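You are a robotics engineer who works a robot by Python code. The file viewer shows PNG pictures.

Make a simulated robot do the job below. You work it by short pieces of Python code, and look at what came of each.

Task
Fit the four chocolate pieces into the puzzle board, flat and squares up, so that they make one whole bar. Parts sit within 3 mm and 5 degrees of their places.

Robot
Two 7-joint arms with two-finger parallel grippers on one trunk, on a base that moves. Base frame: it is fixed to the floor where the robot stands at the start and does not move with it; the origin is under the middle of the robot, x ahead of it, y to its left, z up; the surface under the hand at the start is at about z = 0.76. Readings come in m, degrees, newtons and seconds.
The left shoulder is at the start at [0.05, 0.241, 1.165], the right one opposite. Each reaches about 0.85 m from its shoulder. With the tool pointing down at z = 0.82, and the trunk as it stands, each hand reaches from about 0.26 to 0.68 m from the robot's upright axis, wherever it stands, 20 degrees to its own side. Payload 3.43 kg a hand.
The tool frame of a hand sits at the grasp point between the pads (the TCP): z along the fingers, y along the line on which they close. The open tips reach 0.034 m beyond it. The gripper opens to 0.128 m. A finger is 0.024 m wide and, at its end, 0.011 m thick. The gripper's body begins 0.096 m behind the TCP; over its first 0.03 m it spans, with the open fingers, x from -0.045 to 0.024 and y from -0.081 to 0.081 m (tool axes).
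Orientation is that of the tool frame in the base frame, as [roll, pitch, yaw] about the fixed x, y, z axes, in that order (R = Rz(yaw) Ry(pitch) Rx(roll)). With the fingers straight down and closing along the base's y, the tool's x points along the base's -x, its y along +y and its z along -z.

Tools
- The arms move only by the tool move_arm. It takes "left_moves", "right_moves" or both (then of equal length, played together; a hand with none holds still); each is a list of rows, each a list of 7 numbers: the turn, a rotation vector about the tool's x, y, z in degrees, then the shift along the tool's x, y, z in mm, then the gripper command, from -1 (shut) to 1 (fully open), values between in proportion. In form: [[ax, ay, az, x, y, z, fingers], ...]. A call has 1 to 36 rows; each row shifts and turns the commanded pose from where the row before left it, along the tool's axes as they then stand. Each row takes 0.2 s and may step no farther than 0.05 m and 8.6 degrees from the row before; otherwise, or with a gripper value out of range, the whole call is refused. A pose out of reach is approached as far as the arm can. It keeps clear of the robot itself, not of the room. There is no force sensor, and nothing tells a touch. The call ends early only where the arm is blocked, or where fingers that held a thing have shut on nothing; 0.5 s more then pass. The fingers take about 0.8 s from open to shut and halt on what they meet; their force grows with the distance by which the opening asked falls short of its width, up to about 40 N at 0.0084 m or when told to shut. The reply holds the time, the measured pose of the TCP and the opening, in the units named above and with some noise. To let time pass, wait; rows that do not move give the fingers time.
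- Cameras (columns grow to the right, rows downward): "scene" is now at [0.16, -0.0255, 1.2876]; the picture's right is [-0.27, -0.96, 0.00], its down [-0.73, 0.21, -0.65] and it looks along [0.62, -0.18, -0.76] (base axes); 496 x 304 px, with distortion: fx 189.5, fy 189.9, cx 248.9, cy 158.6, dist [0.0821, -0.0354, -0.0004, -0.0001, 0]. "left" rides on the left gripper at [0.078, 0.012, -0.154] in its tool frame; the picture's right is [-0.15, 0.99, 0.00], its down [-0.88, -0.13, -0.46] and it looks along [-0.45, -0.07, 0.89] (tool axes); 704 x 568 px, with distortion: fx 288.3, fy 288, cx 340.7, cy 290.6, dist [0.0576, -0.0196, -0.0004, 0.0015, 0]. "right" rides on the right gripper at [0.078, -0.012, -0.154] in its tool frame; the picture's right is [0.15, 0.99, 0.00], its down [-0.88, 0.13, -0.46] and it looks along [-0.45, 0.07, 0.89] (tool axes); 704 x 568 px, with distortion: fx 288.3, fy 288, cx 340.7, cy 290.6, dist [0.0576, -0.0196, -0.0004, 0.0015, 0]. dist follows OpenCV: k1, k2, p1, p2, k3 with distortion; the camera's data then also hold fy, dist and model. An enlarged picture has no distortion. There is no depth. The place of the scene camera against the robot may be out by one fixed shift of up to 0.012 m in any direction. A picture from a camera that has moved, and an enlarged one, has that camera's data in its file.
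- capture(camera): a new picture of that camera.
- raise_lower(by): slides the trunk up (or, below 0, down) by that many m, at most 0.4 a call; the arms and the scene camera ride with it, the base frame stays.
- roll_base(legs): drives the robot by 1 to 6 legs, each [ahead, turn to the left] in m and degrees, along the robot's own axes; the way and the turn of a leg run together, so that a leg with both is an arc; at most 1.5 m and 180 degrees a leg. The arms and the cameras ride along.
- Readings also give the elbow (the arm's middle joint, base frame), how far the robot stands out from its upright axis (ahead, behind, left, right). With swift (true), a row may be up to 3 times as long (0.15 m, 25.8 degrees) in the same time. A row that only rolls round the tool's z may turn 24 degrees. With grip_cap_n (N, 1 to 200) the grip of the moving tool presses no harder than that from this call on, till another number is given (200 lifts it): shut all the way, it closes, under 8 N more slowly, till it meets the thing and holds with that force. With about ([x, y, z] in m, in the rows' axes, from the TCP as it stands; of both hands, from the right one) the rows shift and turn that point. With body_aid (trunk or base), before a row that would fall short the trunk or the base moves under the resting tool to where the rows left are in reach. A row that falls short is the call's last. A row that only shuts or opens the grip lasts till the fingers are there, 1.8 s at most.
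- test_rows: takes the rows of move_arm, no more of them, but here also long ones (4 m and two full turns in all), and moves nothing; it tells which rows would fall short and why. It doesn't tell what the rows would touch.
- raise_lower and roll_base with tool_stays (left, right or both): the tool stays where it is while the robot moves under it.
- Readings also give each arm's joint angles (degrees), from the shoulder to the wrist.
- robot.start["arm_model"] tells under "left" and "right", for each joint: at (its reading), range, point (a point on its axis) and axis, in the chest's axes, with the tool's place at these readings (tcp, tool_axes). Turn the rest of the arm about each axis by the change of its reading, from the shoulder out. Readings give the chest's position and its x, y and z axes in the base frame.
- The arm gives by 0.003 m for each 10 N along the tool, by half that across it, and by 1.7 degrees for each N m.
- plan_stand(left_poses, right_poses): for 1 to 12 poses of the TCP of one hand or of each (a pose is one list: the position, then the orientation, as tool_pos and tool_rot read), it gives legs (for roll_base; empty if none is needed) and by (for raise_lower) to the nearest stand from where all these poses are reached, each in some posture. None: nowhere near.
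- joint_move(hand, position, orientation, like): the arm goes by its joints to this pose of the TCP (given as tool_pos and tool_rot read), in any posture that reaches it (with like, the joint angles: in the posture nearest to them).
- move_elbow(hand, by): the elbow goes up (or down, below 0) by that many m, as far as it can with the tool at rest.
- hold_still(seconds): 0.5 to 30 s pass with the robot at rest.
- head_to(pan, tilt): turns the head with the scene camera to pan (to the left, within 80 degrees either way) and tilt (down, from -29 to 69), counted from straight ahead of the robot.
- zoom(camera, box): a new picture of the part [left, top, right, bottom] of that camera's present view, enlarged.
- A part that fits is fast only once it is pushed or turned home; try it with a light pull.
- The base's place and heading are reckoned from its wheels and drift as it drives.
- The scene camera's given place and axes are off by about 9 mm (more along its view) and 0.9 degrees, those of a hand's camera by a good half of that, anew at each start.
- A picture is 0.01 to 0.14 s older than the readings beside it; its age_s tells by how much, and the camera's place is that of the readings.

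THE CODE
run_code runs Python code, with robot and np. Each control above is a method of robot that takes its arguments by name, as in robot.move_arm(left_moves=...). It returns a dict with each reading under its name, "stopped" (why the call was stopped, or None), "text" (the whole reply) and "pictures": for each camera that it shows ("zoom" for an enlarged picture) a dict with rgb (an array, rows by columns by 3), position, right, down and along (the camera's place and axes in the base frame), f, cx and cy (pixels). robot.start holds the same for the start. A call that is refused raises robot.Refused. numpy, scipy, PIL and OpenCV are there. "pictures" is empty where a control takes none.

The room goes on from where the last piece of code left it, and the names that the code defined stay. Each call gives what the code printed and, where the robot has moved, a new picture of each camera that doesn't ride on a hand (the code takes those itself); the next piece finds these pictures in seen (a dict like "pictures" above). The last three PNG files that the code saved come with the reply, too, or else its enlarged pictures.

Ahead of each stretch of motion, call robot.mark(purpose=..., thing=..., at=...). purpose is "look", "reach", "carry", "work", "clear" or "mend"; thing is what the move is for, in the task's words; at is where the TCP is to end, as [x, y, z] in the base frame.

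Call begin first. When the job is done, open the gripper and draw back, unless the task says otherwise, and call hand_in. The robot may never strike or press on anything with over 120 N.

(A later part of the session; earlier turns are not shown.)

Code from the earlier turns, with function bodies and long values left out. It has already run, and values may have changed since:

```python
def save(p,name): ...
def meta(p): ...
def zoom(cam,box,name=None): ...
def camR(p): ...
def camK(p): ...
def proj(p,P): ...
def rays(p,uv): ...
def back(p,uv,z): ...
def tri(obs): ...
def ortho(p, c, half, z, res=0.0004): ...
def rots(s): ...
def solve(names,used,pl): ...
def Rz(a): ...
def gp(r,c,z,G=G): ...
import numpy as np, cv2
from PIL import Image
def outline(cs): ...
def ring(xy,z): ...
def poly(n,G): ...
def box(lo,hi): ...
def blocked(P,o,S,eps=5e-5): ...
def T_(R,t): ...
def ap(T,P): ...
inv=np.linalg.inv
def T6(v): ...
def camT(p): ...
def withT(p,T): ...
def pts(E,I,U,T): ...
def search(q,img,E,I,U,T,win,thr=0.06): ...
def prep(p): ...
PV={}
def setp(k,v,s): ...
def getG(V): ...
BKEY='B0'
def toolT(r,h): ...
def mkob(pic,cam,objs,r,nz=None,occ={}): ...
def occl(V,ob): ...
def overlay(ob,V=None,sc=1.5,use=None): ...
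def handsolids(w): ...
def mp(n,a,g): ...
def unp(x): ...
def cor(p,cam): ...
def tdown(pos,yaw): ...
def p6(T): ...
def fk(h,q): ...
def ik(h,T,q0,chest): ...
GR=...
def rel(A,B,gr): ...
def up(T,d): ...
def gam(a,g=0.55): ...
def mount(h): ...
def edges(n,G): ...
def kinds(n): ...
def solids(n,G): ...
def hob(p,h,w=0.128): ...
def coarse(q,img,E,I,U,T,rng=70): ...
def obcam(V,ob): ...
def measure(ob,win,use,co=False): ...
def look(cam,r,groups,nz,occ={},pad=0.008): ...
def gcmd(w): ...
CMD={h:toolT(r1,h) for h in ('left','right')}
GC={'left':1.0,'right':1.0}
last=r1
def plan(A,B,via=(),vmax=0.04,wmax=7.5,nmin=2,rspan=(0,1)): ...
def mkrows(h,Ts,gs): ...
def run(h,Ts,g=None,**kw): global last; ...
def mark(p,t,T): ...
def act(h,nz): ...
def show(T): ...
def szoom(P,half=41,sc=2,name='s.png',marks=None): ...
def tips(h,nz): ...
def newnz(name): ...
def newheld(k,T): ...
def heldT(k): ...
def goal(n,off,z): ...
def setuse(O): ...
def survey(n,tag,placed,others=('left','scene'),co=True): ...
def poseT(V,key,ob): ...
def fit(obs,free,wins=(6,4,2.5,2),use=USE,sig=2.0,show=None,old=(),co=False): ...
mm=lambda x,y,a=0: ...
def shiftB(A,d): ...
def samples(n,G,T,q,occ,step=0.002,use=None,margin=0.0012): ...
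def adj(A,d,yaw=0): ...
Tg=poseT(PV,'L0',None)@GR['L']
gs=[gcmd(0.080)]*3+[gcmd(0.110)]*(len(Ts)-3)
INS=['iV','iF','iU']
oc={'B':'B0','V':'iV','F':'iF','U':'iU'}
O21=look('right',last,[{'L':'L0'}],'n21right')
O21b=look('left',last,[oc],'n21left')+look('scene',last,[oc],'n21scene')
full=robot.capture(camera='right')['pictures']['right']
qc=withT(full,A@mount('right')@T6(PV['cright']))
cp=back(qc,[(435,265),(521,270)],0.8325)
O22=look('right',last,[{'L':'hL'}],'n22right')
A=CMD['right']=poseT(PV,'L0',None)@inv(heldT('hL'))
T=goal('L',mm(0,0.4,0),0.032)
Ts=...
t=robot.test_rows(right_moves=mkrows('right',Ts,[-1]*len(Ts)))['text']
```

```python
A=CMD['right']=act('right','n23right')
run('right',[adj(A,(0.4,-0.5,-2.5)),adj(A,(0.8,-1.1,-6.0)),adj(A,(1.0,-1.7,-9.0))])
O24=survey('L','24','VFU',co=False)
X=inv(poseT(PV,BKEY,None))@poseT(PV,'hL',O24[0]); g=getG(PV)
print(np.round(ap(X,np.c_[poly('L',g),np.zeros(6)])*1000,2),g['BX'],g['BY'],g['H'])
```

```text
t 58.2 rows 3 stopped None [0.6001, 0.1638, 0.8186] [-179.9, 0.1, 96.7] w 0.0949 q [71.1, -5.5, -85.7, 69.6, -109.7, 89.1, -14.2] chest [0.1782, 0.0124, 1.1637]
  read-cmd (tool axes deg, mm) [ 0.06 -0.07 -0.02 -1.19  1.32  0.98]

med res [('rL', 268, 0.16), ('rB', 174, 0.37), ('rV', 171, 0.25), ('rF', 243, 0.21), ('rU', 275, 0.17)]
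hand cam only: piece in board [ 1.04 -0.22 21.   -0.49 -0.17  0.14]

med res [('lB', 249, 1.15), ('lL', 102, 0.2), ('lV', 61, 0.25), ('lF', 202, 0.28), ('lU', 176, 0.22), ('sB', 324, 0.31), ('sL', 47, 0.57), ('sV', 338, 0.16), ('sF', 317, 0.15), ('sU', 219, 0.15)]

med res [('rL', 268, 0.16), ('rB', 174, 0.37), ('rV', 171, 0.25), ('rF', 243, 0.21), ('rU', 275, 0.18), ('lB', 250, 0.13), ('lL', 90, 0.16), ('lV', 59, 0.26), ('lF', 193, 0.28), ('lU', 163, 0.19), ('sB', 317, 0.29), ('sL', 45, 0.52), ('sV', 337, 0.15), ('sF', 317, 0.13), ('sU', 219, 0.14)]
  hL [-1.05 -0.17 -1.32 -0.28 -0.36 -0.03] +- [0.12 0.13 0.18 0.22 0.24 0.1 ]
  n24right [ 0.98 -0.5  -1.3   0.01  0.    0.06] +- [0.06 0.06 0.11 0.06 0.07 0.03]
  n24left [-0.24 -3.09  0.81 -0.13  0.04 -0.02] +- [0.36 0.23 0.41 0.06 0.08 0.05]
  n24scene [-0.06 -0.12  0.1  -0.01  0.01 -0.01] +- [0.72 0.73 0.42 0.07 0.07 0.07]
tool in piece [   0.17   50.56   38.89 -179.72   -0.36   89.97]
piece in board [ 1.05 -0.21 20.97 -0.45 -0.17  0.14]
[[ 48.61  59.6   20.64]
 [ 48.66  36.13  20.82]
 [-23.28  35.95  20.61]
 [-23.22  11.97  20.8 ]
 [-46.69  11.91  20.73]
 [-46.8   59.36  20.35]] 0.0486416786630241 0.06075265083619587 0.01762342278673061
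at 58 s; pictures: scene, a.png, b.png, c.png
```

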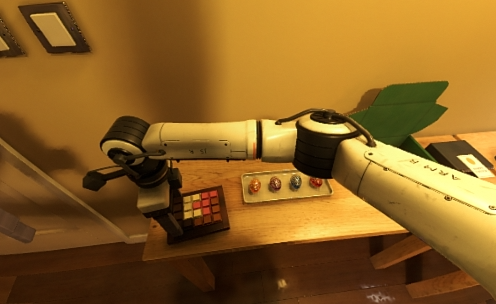

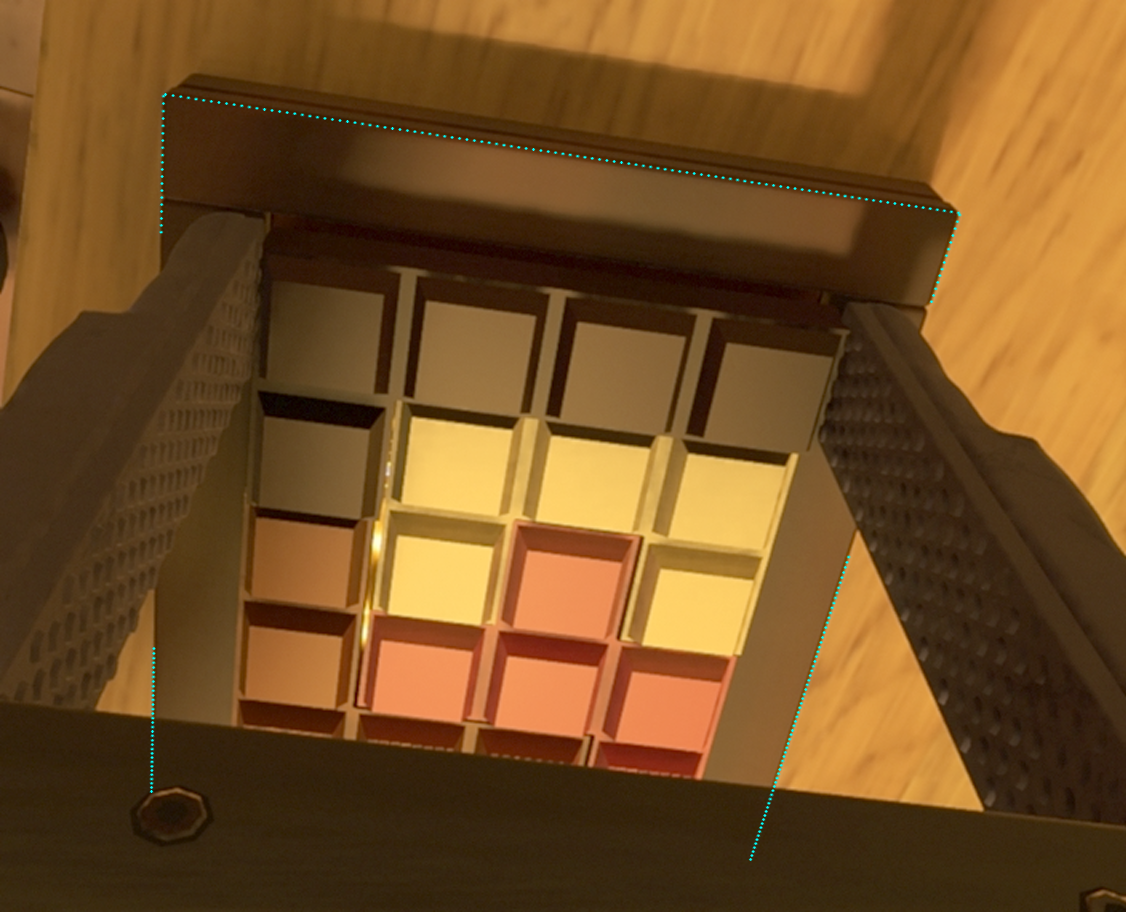

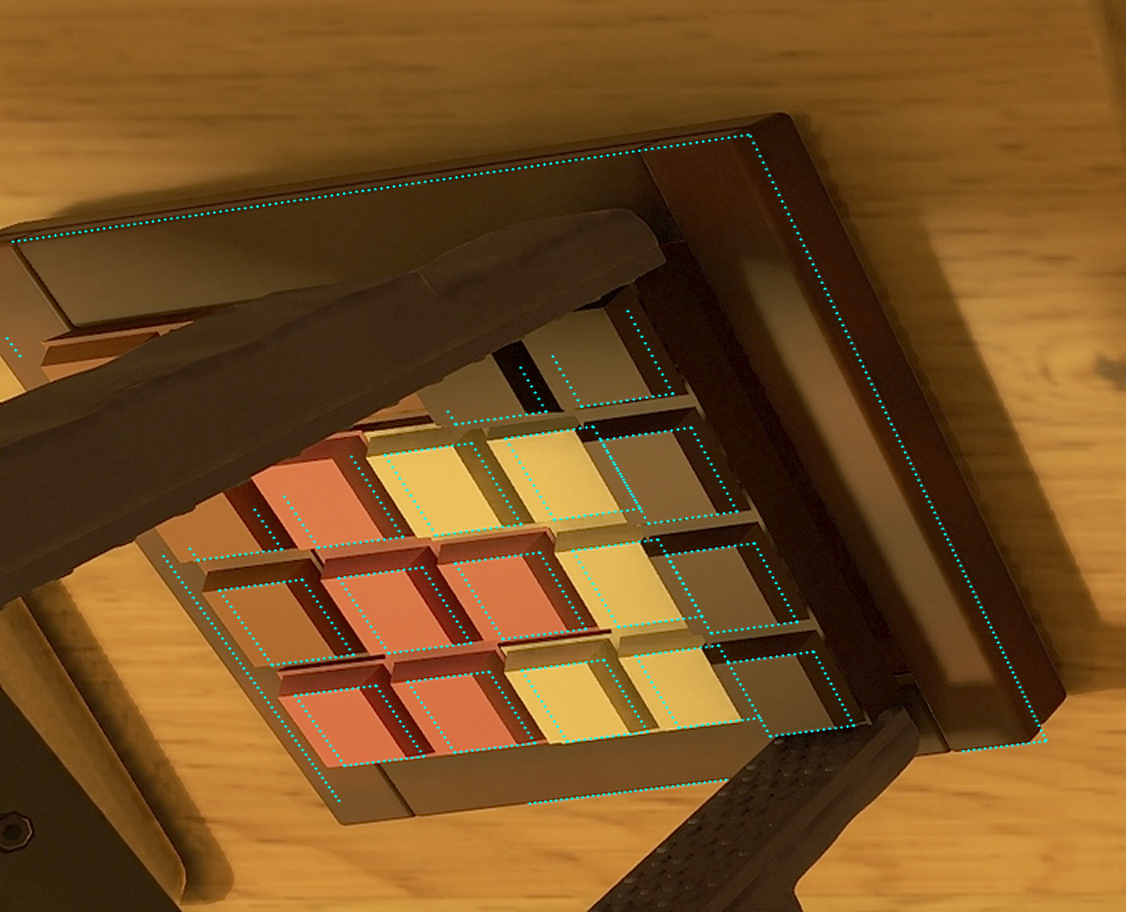

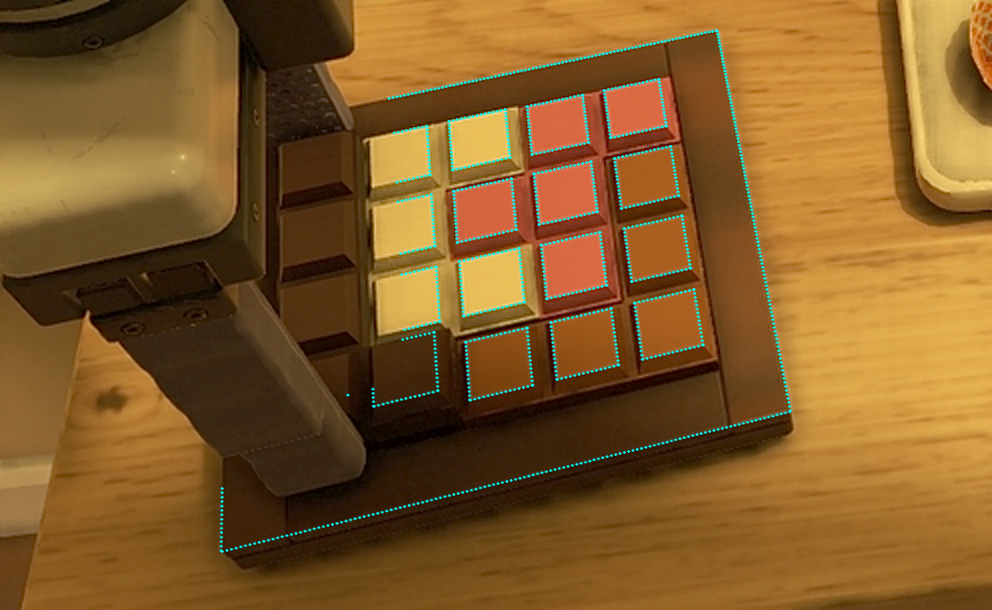

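```python
def corners(O):
    X=inv(poseT(PV,BKEY,None))@poseT(PV,'hL',O[0]); C=ap(X,np.c_[poly('L',getG(PV)),np.zeros(6)])*1000; print(np.round(C,2).tolist()); return C
A=CMD['right']=act('right','n24right')
run('right',[adj(A,(-0.4,0,-0.8)),adj(A,(-0.7,0,-1.8))])
O25=survey('L','25','VFU',others=(),co=False); C=corners(O25)
if C[:,0].max()<48.35 and C[:,0].min()>-48.35 and C[:,1].max()<60.4:
    A=CMD['right']=act('right','n25right'); dx=-(C[:,0].max()+C[:,0].min())/2*0.6; dz=13.6-C[:,2].mean()
    run('right',[adj(A,(dx,0,dz*0.4)),adj(A,(dx,0,dz*0.8)),adj(A,(dx,0,dz))])
    O26=survey('L','26','VFU',co=False); C=corners(O26)
```

```text
t 59.0 rows 2 stopped None [0.5989, 0.1644, 0.819] [-179.9, 0.0, 96.7] w 0.0949 q [71.0, -5.5, -85.8, 69.8, -109.8, 89.0, -14.0] chest [0.1782, 0.0124, 1.1638]
  read-cmd (tool axes deg, mm) [-0.01  0.1  -0.06 -0.25  0.08 -0.9 ]

med res [('rL', 270, 0.16), ('rB', 165, 0.26), ('rV', 142, 0.21), ('rF', 234, 0.2), ('rU', 274, 0.15)]
hand cam only: piece in board [ 0.26 -0.39 18.81 -0.39 -0.19  0.13]
tool in piece [   0.16   50.54   38.88 -179.74   -0.41   89.98]
piece in board [ 0.26 -0.39 18.81 -0.39 -0.19  0.13]
[[47.84, 59.41, 18.56], [47.89, 35.94, 18.72], [-24.05, 35.78, 18.48], [-24.0, 11.8, 18.65], [-47.47, 11.75, 18.57], [-47.57, 59.2, 18.25]]
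t 59.8 rows 3 stopped None [0.598, 0.1638, 0.814] [-179.9, 0.0, 96.7] w 0.0949 q [70.6, -5.5, -86.1, 69.4, -110.0, 88.5, -14.2] chest [0.1782, 0.0123, 1.1638]
  read-cmd (tool axes deg, mm) [ 0.03 -0.03 -0.07 -0.5  -0.7  -1.14]

med res [('rL', 274, 0.16), ('rB', 158, 0.55), ('rV', 96, 0.39), ('rF', 162, 0.31), ('rU', 187, 0.25)]
hand cam only: piece in board [-0.45 -0.62 14.38 -0.2  -0.08  0.08]

med res [('lB', 273, 0.54), ('lL', 101, 2.6), ('lV', 75, 0.23), ('lF', 172, 0.26), ('lU', 219, 0.2), ('sB', 322, 0.37), ('sL', 52, 1.37), ('sV', 338, 0.17), ('sF', 317, 0.14), ('sU', 226, 0.17)]

med res [('rL', 257, 0.28), ('rB', 134, 0.25), ('rV', 94, 0.4), ('rF', 161, 0.32), ('rU', 197, 0.23), ('lB', 269, 0.62), ('lL', 102, 0.66), ('lV', 67, 0.21), ('lF', 159, 0.22), ('lU', 214, 0.19), ('sB', 317, 0.34), ('sL', 51, 1.45), ('sV', 338, 0.16), ('sF', 316, 0.13), ('sU', 225, 0.14)]
  hL [-0.81 -0.08 -2.59 -0.3   0.31 -0.03] +- [0.13 0.16 0.21 0.25 0.28 0.12]
  n26right [0.26 0.24 0.38 0.04 0.08 0.13] +- [0.07 0.08 0.14 0.08 0.07 0.05]
  n26left [ 0.24 -1.07  0.86 -0.11  0.04 -0.04] +- [0.37 0.28 0.42 0.07 0.08 0.05]
  n26scene [-0.09 -0.06  0.17 -0.01  0.01 -0.02] +- [0.72 0.74 0.42 0.07 0.07 0.07]
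tool in piece [   0.06   50.3    37.6  -179.7     0.31   89.97]
piece in board [-0.26  0.12 15.23  0.39 -0.16  0.07]
[[47.37, 59.88, 15.77], [47.4, 36.41, 15.61], [-24.55, 36.32, 15.4], [-24.52, 12.34, 15.24], [-47.99, 12.31, 15.17], [-48.05, 59.76, 15.5]]
at 60 s; pictures: scene, a.png, b.png, c.png
```

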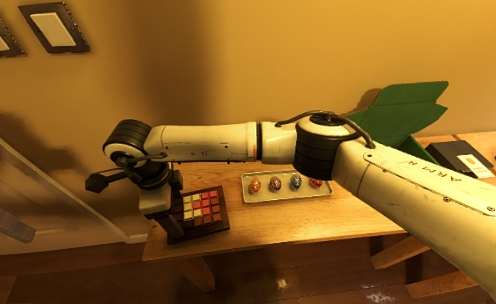

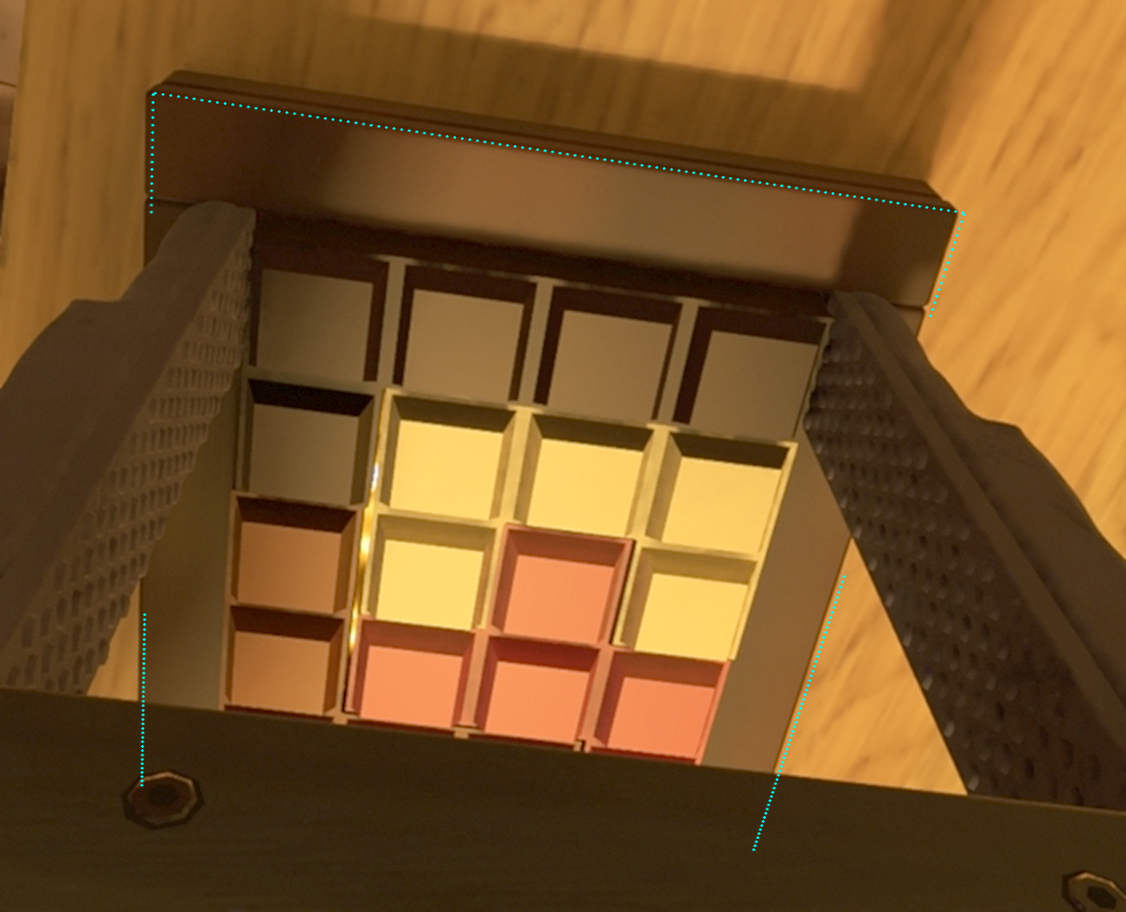

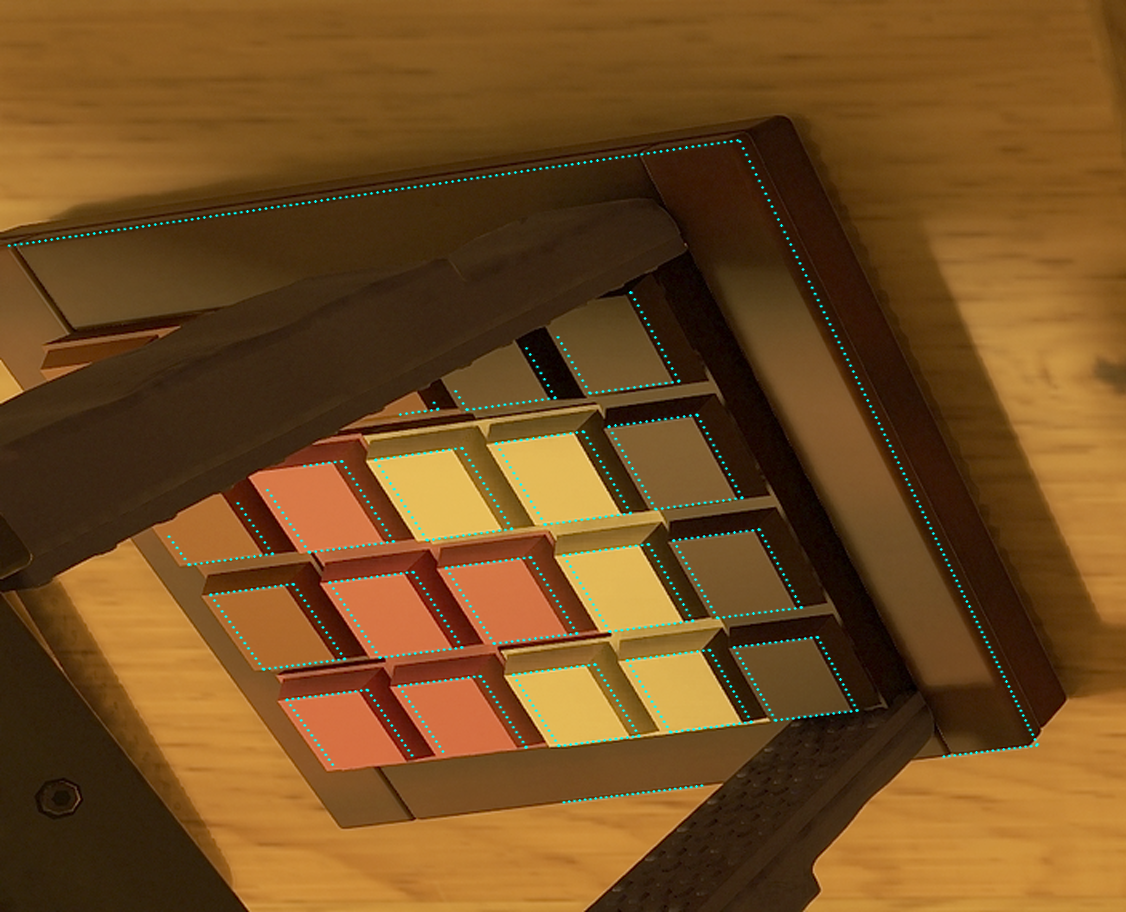

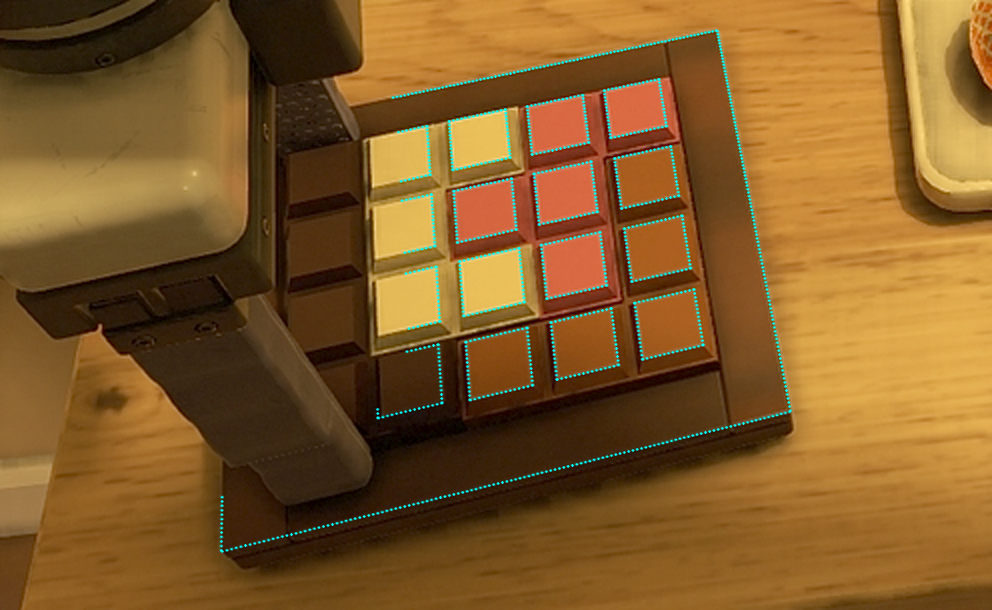

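```python
PV['hL']=np.array([-0.00105,-0.00017,-0.00132,-0.28,-0.3,0])
for k in ('n26right','n26left','n26scene'): PV[k]=np.zeros(6)
fit([O26[0]]+O26[2:5],['hL','n26right'],co=True,wins=(6,4,3,2),show=[])
fit(O26[5:],['n26left','n26scene'],wins=(10,6,4,3),show=[])
fit(O26,['hL','n26right','n26left','n26scene'],wins=(3,2,2),show=['hL']); C=corners(O26)
assert C[:,2].max()<15.5
A=CMD['right']=act('right','n26right')
T=T_(A[:3,:3],[0.56,0.0,0.93])
mark('clear','dark chocolate piece',T)
run('right',[A],gcmd(0.108))
assert last['right_gripper_width']>0.103
Ts=plan(A,T,via=[A[:3,3]+[0,0,0.07],A[:3,3]+[0,0,0.11]],vmax=0.036)
t=robot.test_rows(right_moves=mkrows('right',Ts,[1]*len(Ts)))['text']; print(t); assert 'every row' in t
run('right',Ts,[GC['right']]+[1]*(len(Ts)-1))
setp('iL',[0,-0.0004,0],[.003,.003,3]); INS=['iV','iF','iU','iL']; oc={'B':'B0',**{k[1]:k for k in INS}}
O27=look('left',last,[oc],'n27left',pad=0.015)+look('scene',last,[oc],'n27scene')+look('right',last,[oc],'n27right',pad=0.015)
for o,nm in zip(O27,'abc'): Image.fromarray(cv2.resize(gam(o['pic']['rgb'],0.7),None,fx=1.4,fy=1.4,interpolation=cv2.INTER_CUBIC)).save(nm+'.png')
```

```text
coarse right L 0 0; coarse right V -8 2; coarse right F -8 2; coarse right U -8 2; 
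med res [('rL', 273, 0.16), ('rV', 141, 0.17), ('rF', 228, 0.18), ('rU', 281, 0.19)]

med res [('lB', 334, 1.42), ('lL', 219, 0.16), ('lV', 91, 0.16), ('lF', 214, 0.09), ('lU', 266, 0.09), ('sB', 322, 0.37), ('sL', 53, 0.25), ('sV', 338, 0.16), ('sF', 317, 0.14), ('sU', 226, 0.16)]

med res [('rL', 273, 0.16), ('rB', 199, 0.39), ('rV', 141, 0.18), ('rF', 228, 0.19), ('rU', 281, 0.19), ('lB', 255, 0.28), ('lL', 211, 0.09), ('lV', 90, 0.17), ('lF', 210, 0.08), ('lU', 265, 0.11), ('sB', 316, 0.34), ('sL', 52, 0.27), ('sV', 338, 0.15), ('sF', 316, 0.13), ('sU', 225, 0.14)]
  hL [-1.09 -0.13 -1.32 -0.2  -0.26 -0.  ] +- [0.11 0.11 0.15 0.18 0.2  0.1 ]
[[48.13, 59.14, 14.24], [48.17, 35.67, 14.33], [-23.77, 35.54, 14.16], [-23.73, 11.56, 14.25], [-47.2, 11.51, 14.2], [-47.29, 58.96, 14.01]]
t 60.6 rows 1 stopped None [0.5978, 0.164, 0.814] [180.0, 0.0, 96.7] w 0.1087 q [70.6, -5.6, -86.1, 69.4, -110.1, 88.5, -14.2] chest [0.178, 0.0123, 1.1638]
  read-cmd (tool axes deg, mm) [-0.07 -0.04 -0.06  0.02 -1.26 -0.5 ]
every row is in reach
t 63.1 rows 10 stopped None [0.5585, 0.0011, 0.9286] [180.0, 0.2, 96.6] w 0.1277 q [79.6, 25.4, -78.8, 112.9, -96.3, 100.0, -2.8] chest [0.1782, 0.0124, 1.1632]
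  read-cmd (tool axes deg, mm) [-0.07 -0.24  0.04  1.27 -1.36  1.4 ]
at 63 s; pictures: scene, a.png, b.png, c.png
```

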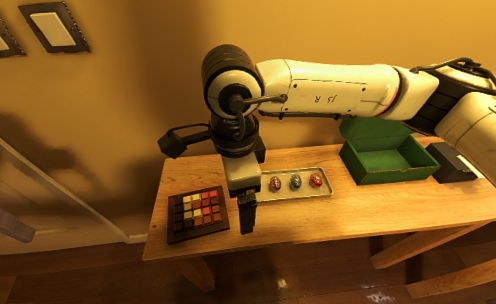

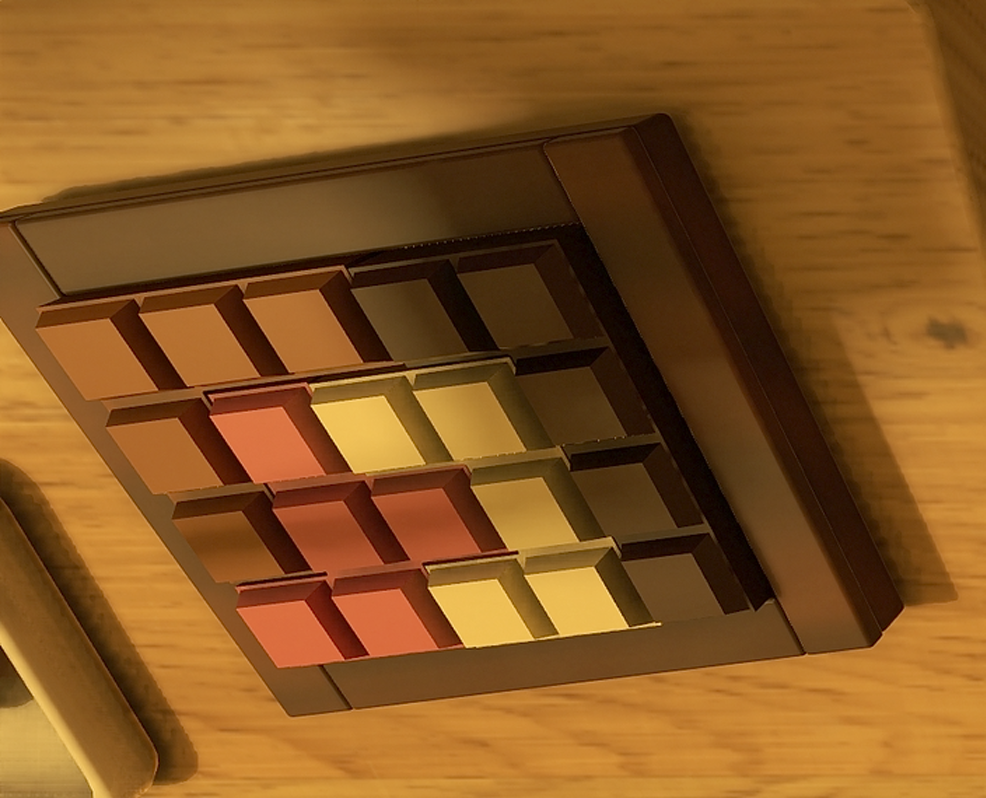

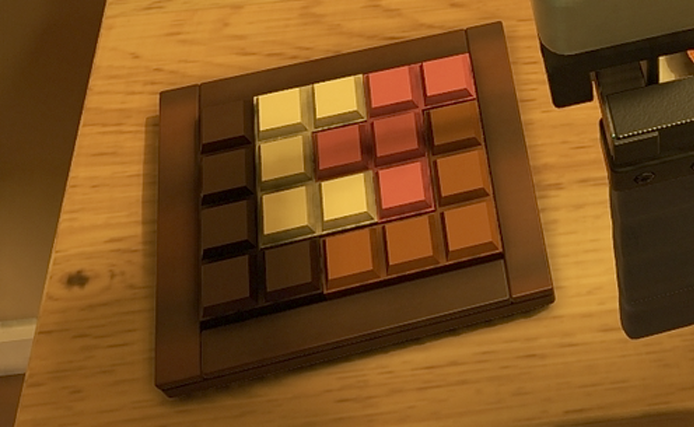

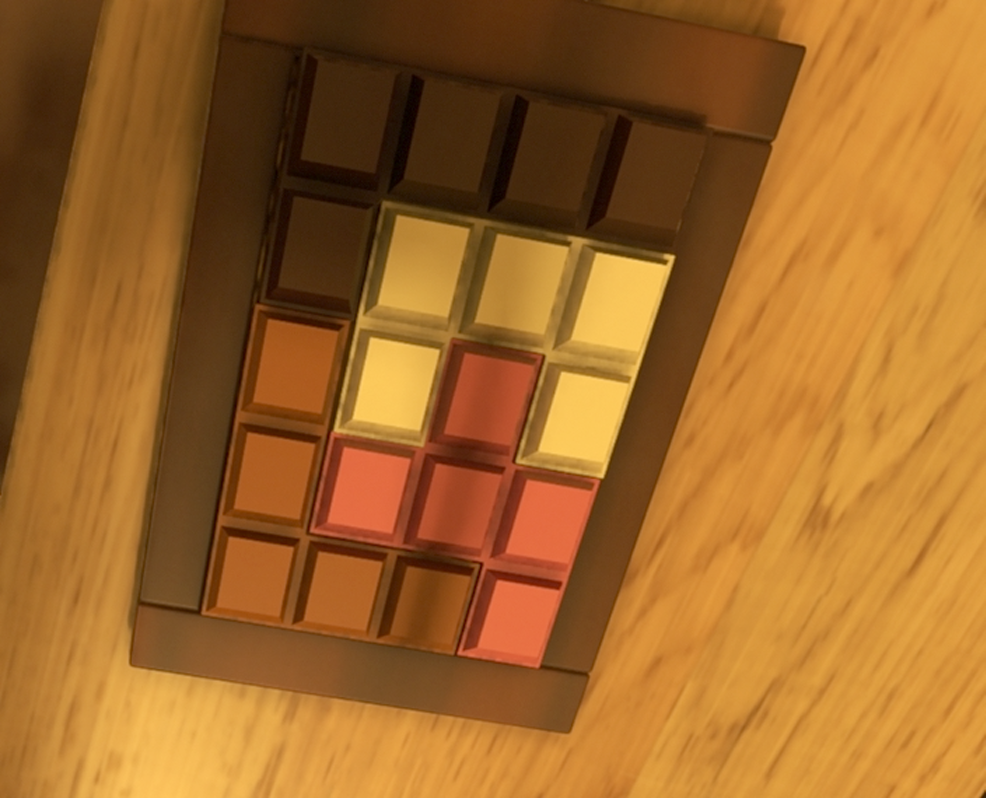

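```python
for o in O27: o['use']={'it','ot','ob','top','ft','fs'}; o['img']=o['img']*1.5
nzs=['n27left','n27scene','n27right']
for o in O27: o['objs']={'U':'iU','F':'iF'}; o['occ']=oc
fit(O27,nzs,co=True,wins=(6,4,3),show=[])
_p=poseT
def poseT(V,key,ob):
    if key.startswith('j'): return _p(V,BKEY,ob)@T_(np.eye(3),[0,0,V['hf'][0]])@T6(V[key])
    return _p(V,key,ob)
for n in 'VFUL':
    v=PV['i'+n]; setp('j'+n,[v[0],v[1],0,0,0,v[2]],[.003]*3+[3]*3)
for o in O27: o['objs']={'B':'B0',**{n:'j'+n for n in 'VFUL'}}; o['occ']={}
fit(O27,nzs+['j'+n for n in 'VFUL'],wins=(5,3,2,2),show=['j'+n for n in 'VFUL'])
print('floor',PV['hf'],'rim',PV['H'])
z=zoom('scene',[325,70,496,200]); Image.fromarray(cv2.resize(gam(z['rgb'],.8),None,fx=1.8,fy=1.8)).save('a.png')
save(robot.capture(camera='right')['pictures']['right'],'b.png')
print(last['left_gripper_width'],last['right_gripper_width'])
```

```text
coarse left U -6 2; coarse left F -8 2; coarse scene U 0 0; coarse scene F 0 0; coarse right U -2 0; coarse right F -2 0; 
med res [('lU', 272, 0.09), ('lF', 265, 0.1), ('sU', 321, 0.17), ('sF', 316, 0.14), ('rU', 337, 0.19), ('rF', 332, 0.2)]

med res [('lB', 491, 0.41), ('lV', 276, 0.08), ('lF', 261, 0.11), ('lU', 271, 0.12), ('lL', 295, 0.09), ('sB', 449, 0.25), ('sV', 336, 0.16), ('sF', 316, 0.12), ('sU', 321, 0.16), ('sL', 326, 0.2), ('rB', 371, 0.29), ('rV', 335, 0.16), ('rF', 320, 0.21), ('rU', 336, 0.19), ('rL', 317, 0.17)]
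  jV [-0.49 -0.54  0.03 -0.05  0.02 -0.1 ] +- [0.08 0.1  0.18 0.18 0.18 0.08]
  jF [ 0.23 -0.16  0.05 -0.01 -0.02 -0.28] +- [0.09 0.09 0.14 0.21 0.18 0.1 ]
  jU [ 0.78 -0.46  0.01  0.01 -0.03  0.01] +- [0.08 0.08 0.13 0.23 0.15 0.09]
  jL [ 0.5  -0.55 -0.04 -0.06  0.06  0.06] +- [0.09 0.09 0.23 0.25 0.13 0.08]
floor [0.01328264] rim [0.01762342]
0.0818 0.1277
at 63 s; pictures: a.png, b.png
```

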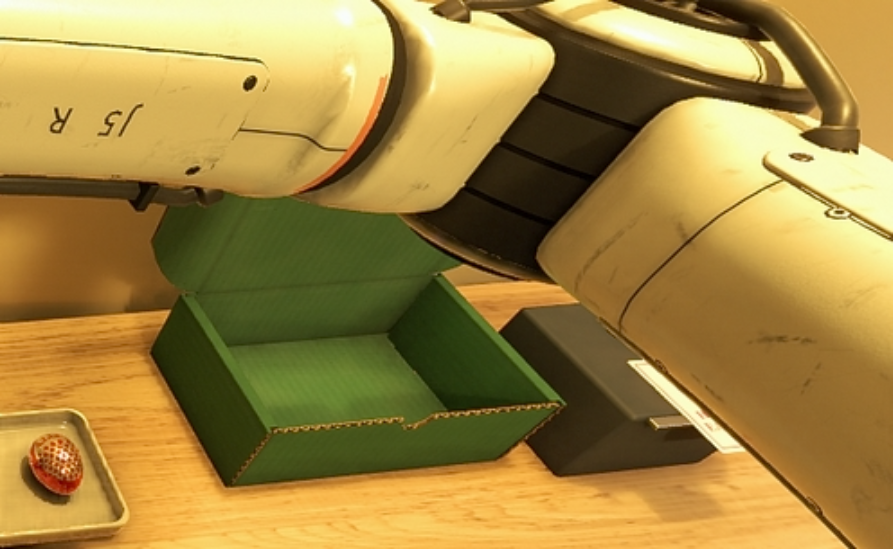

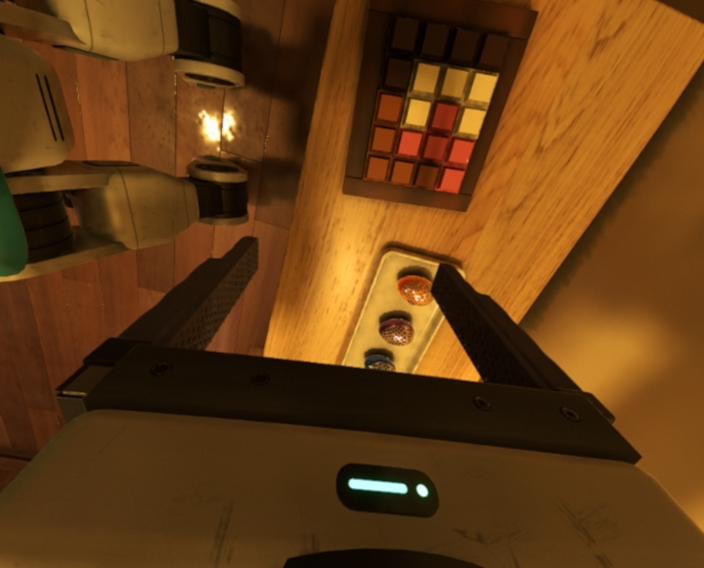

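Request:
hand_in()

```text
Handed in.
```

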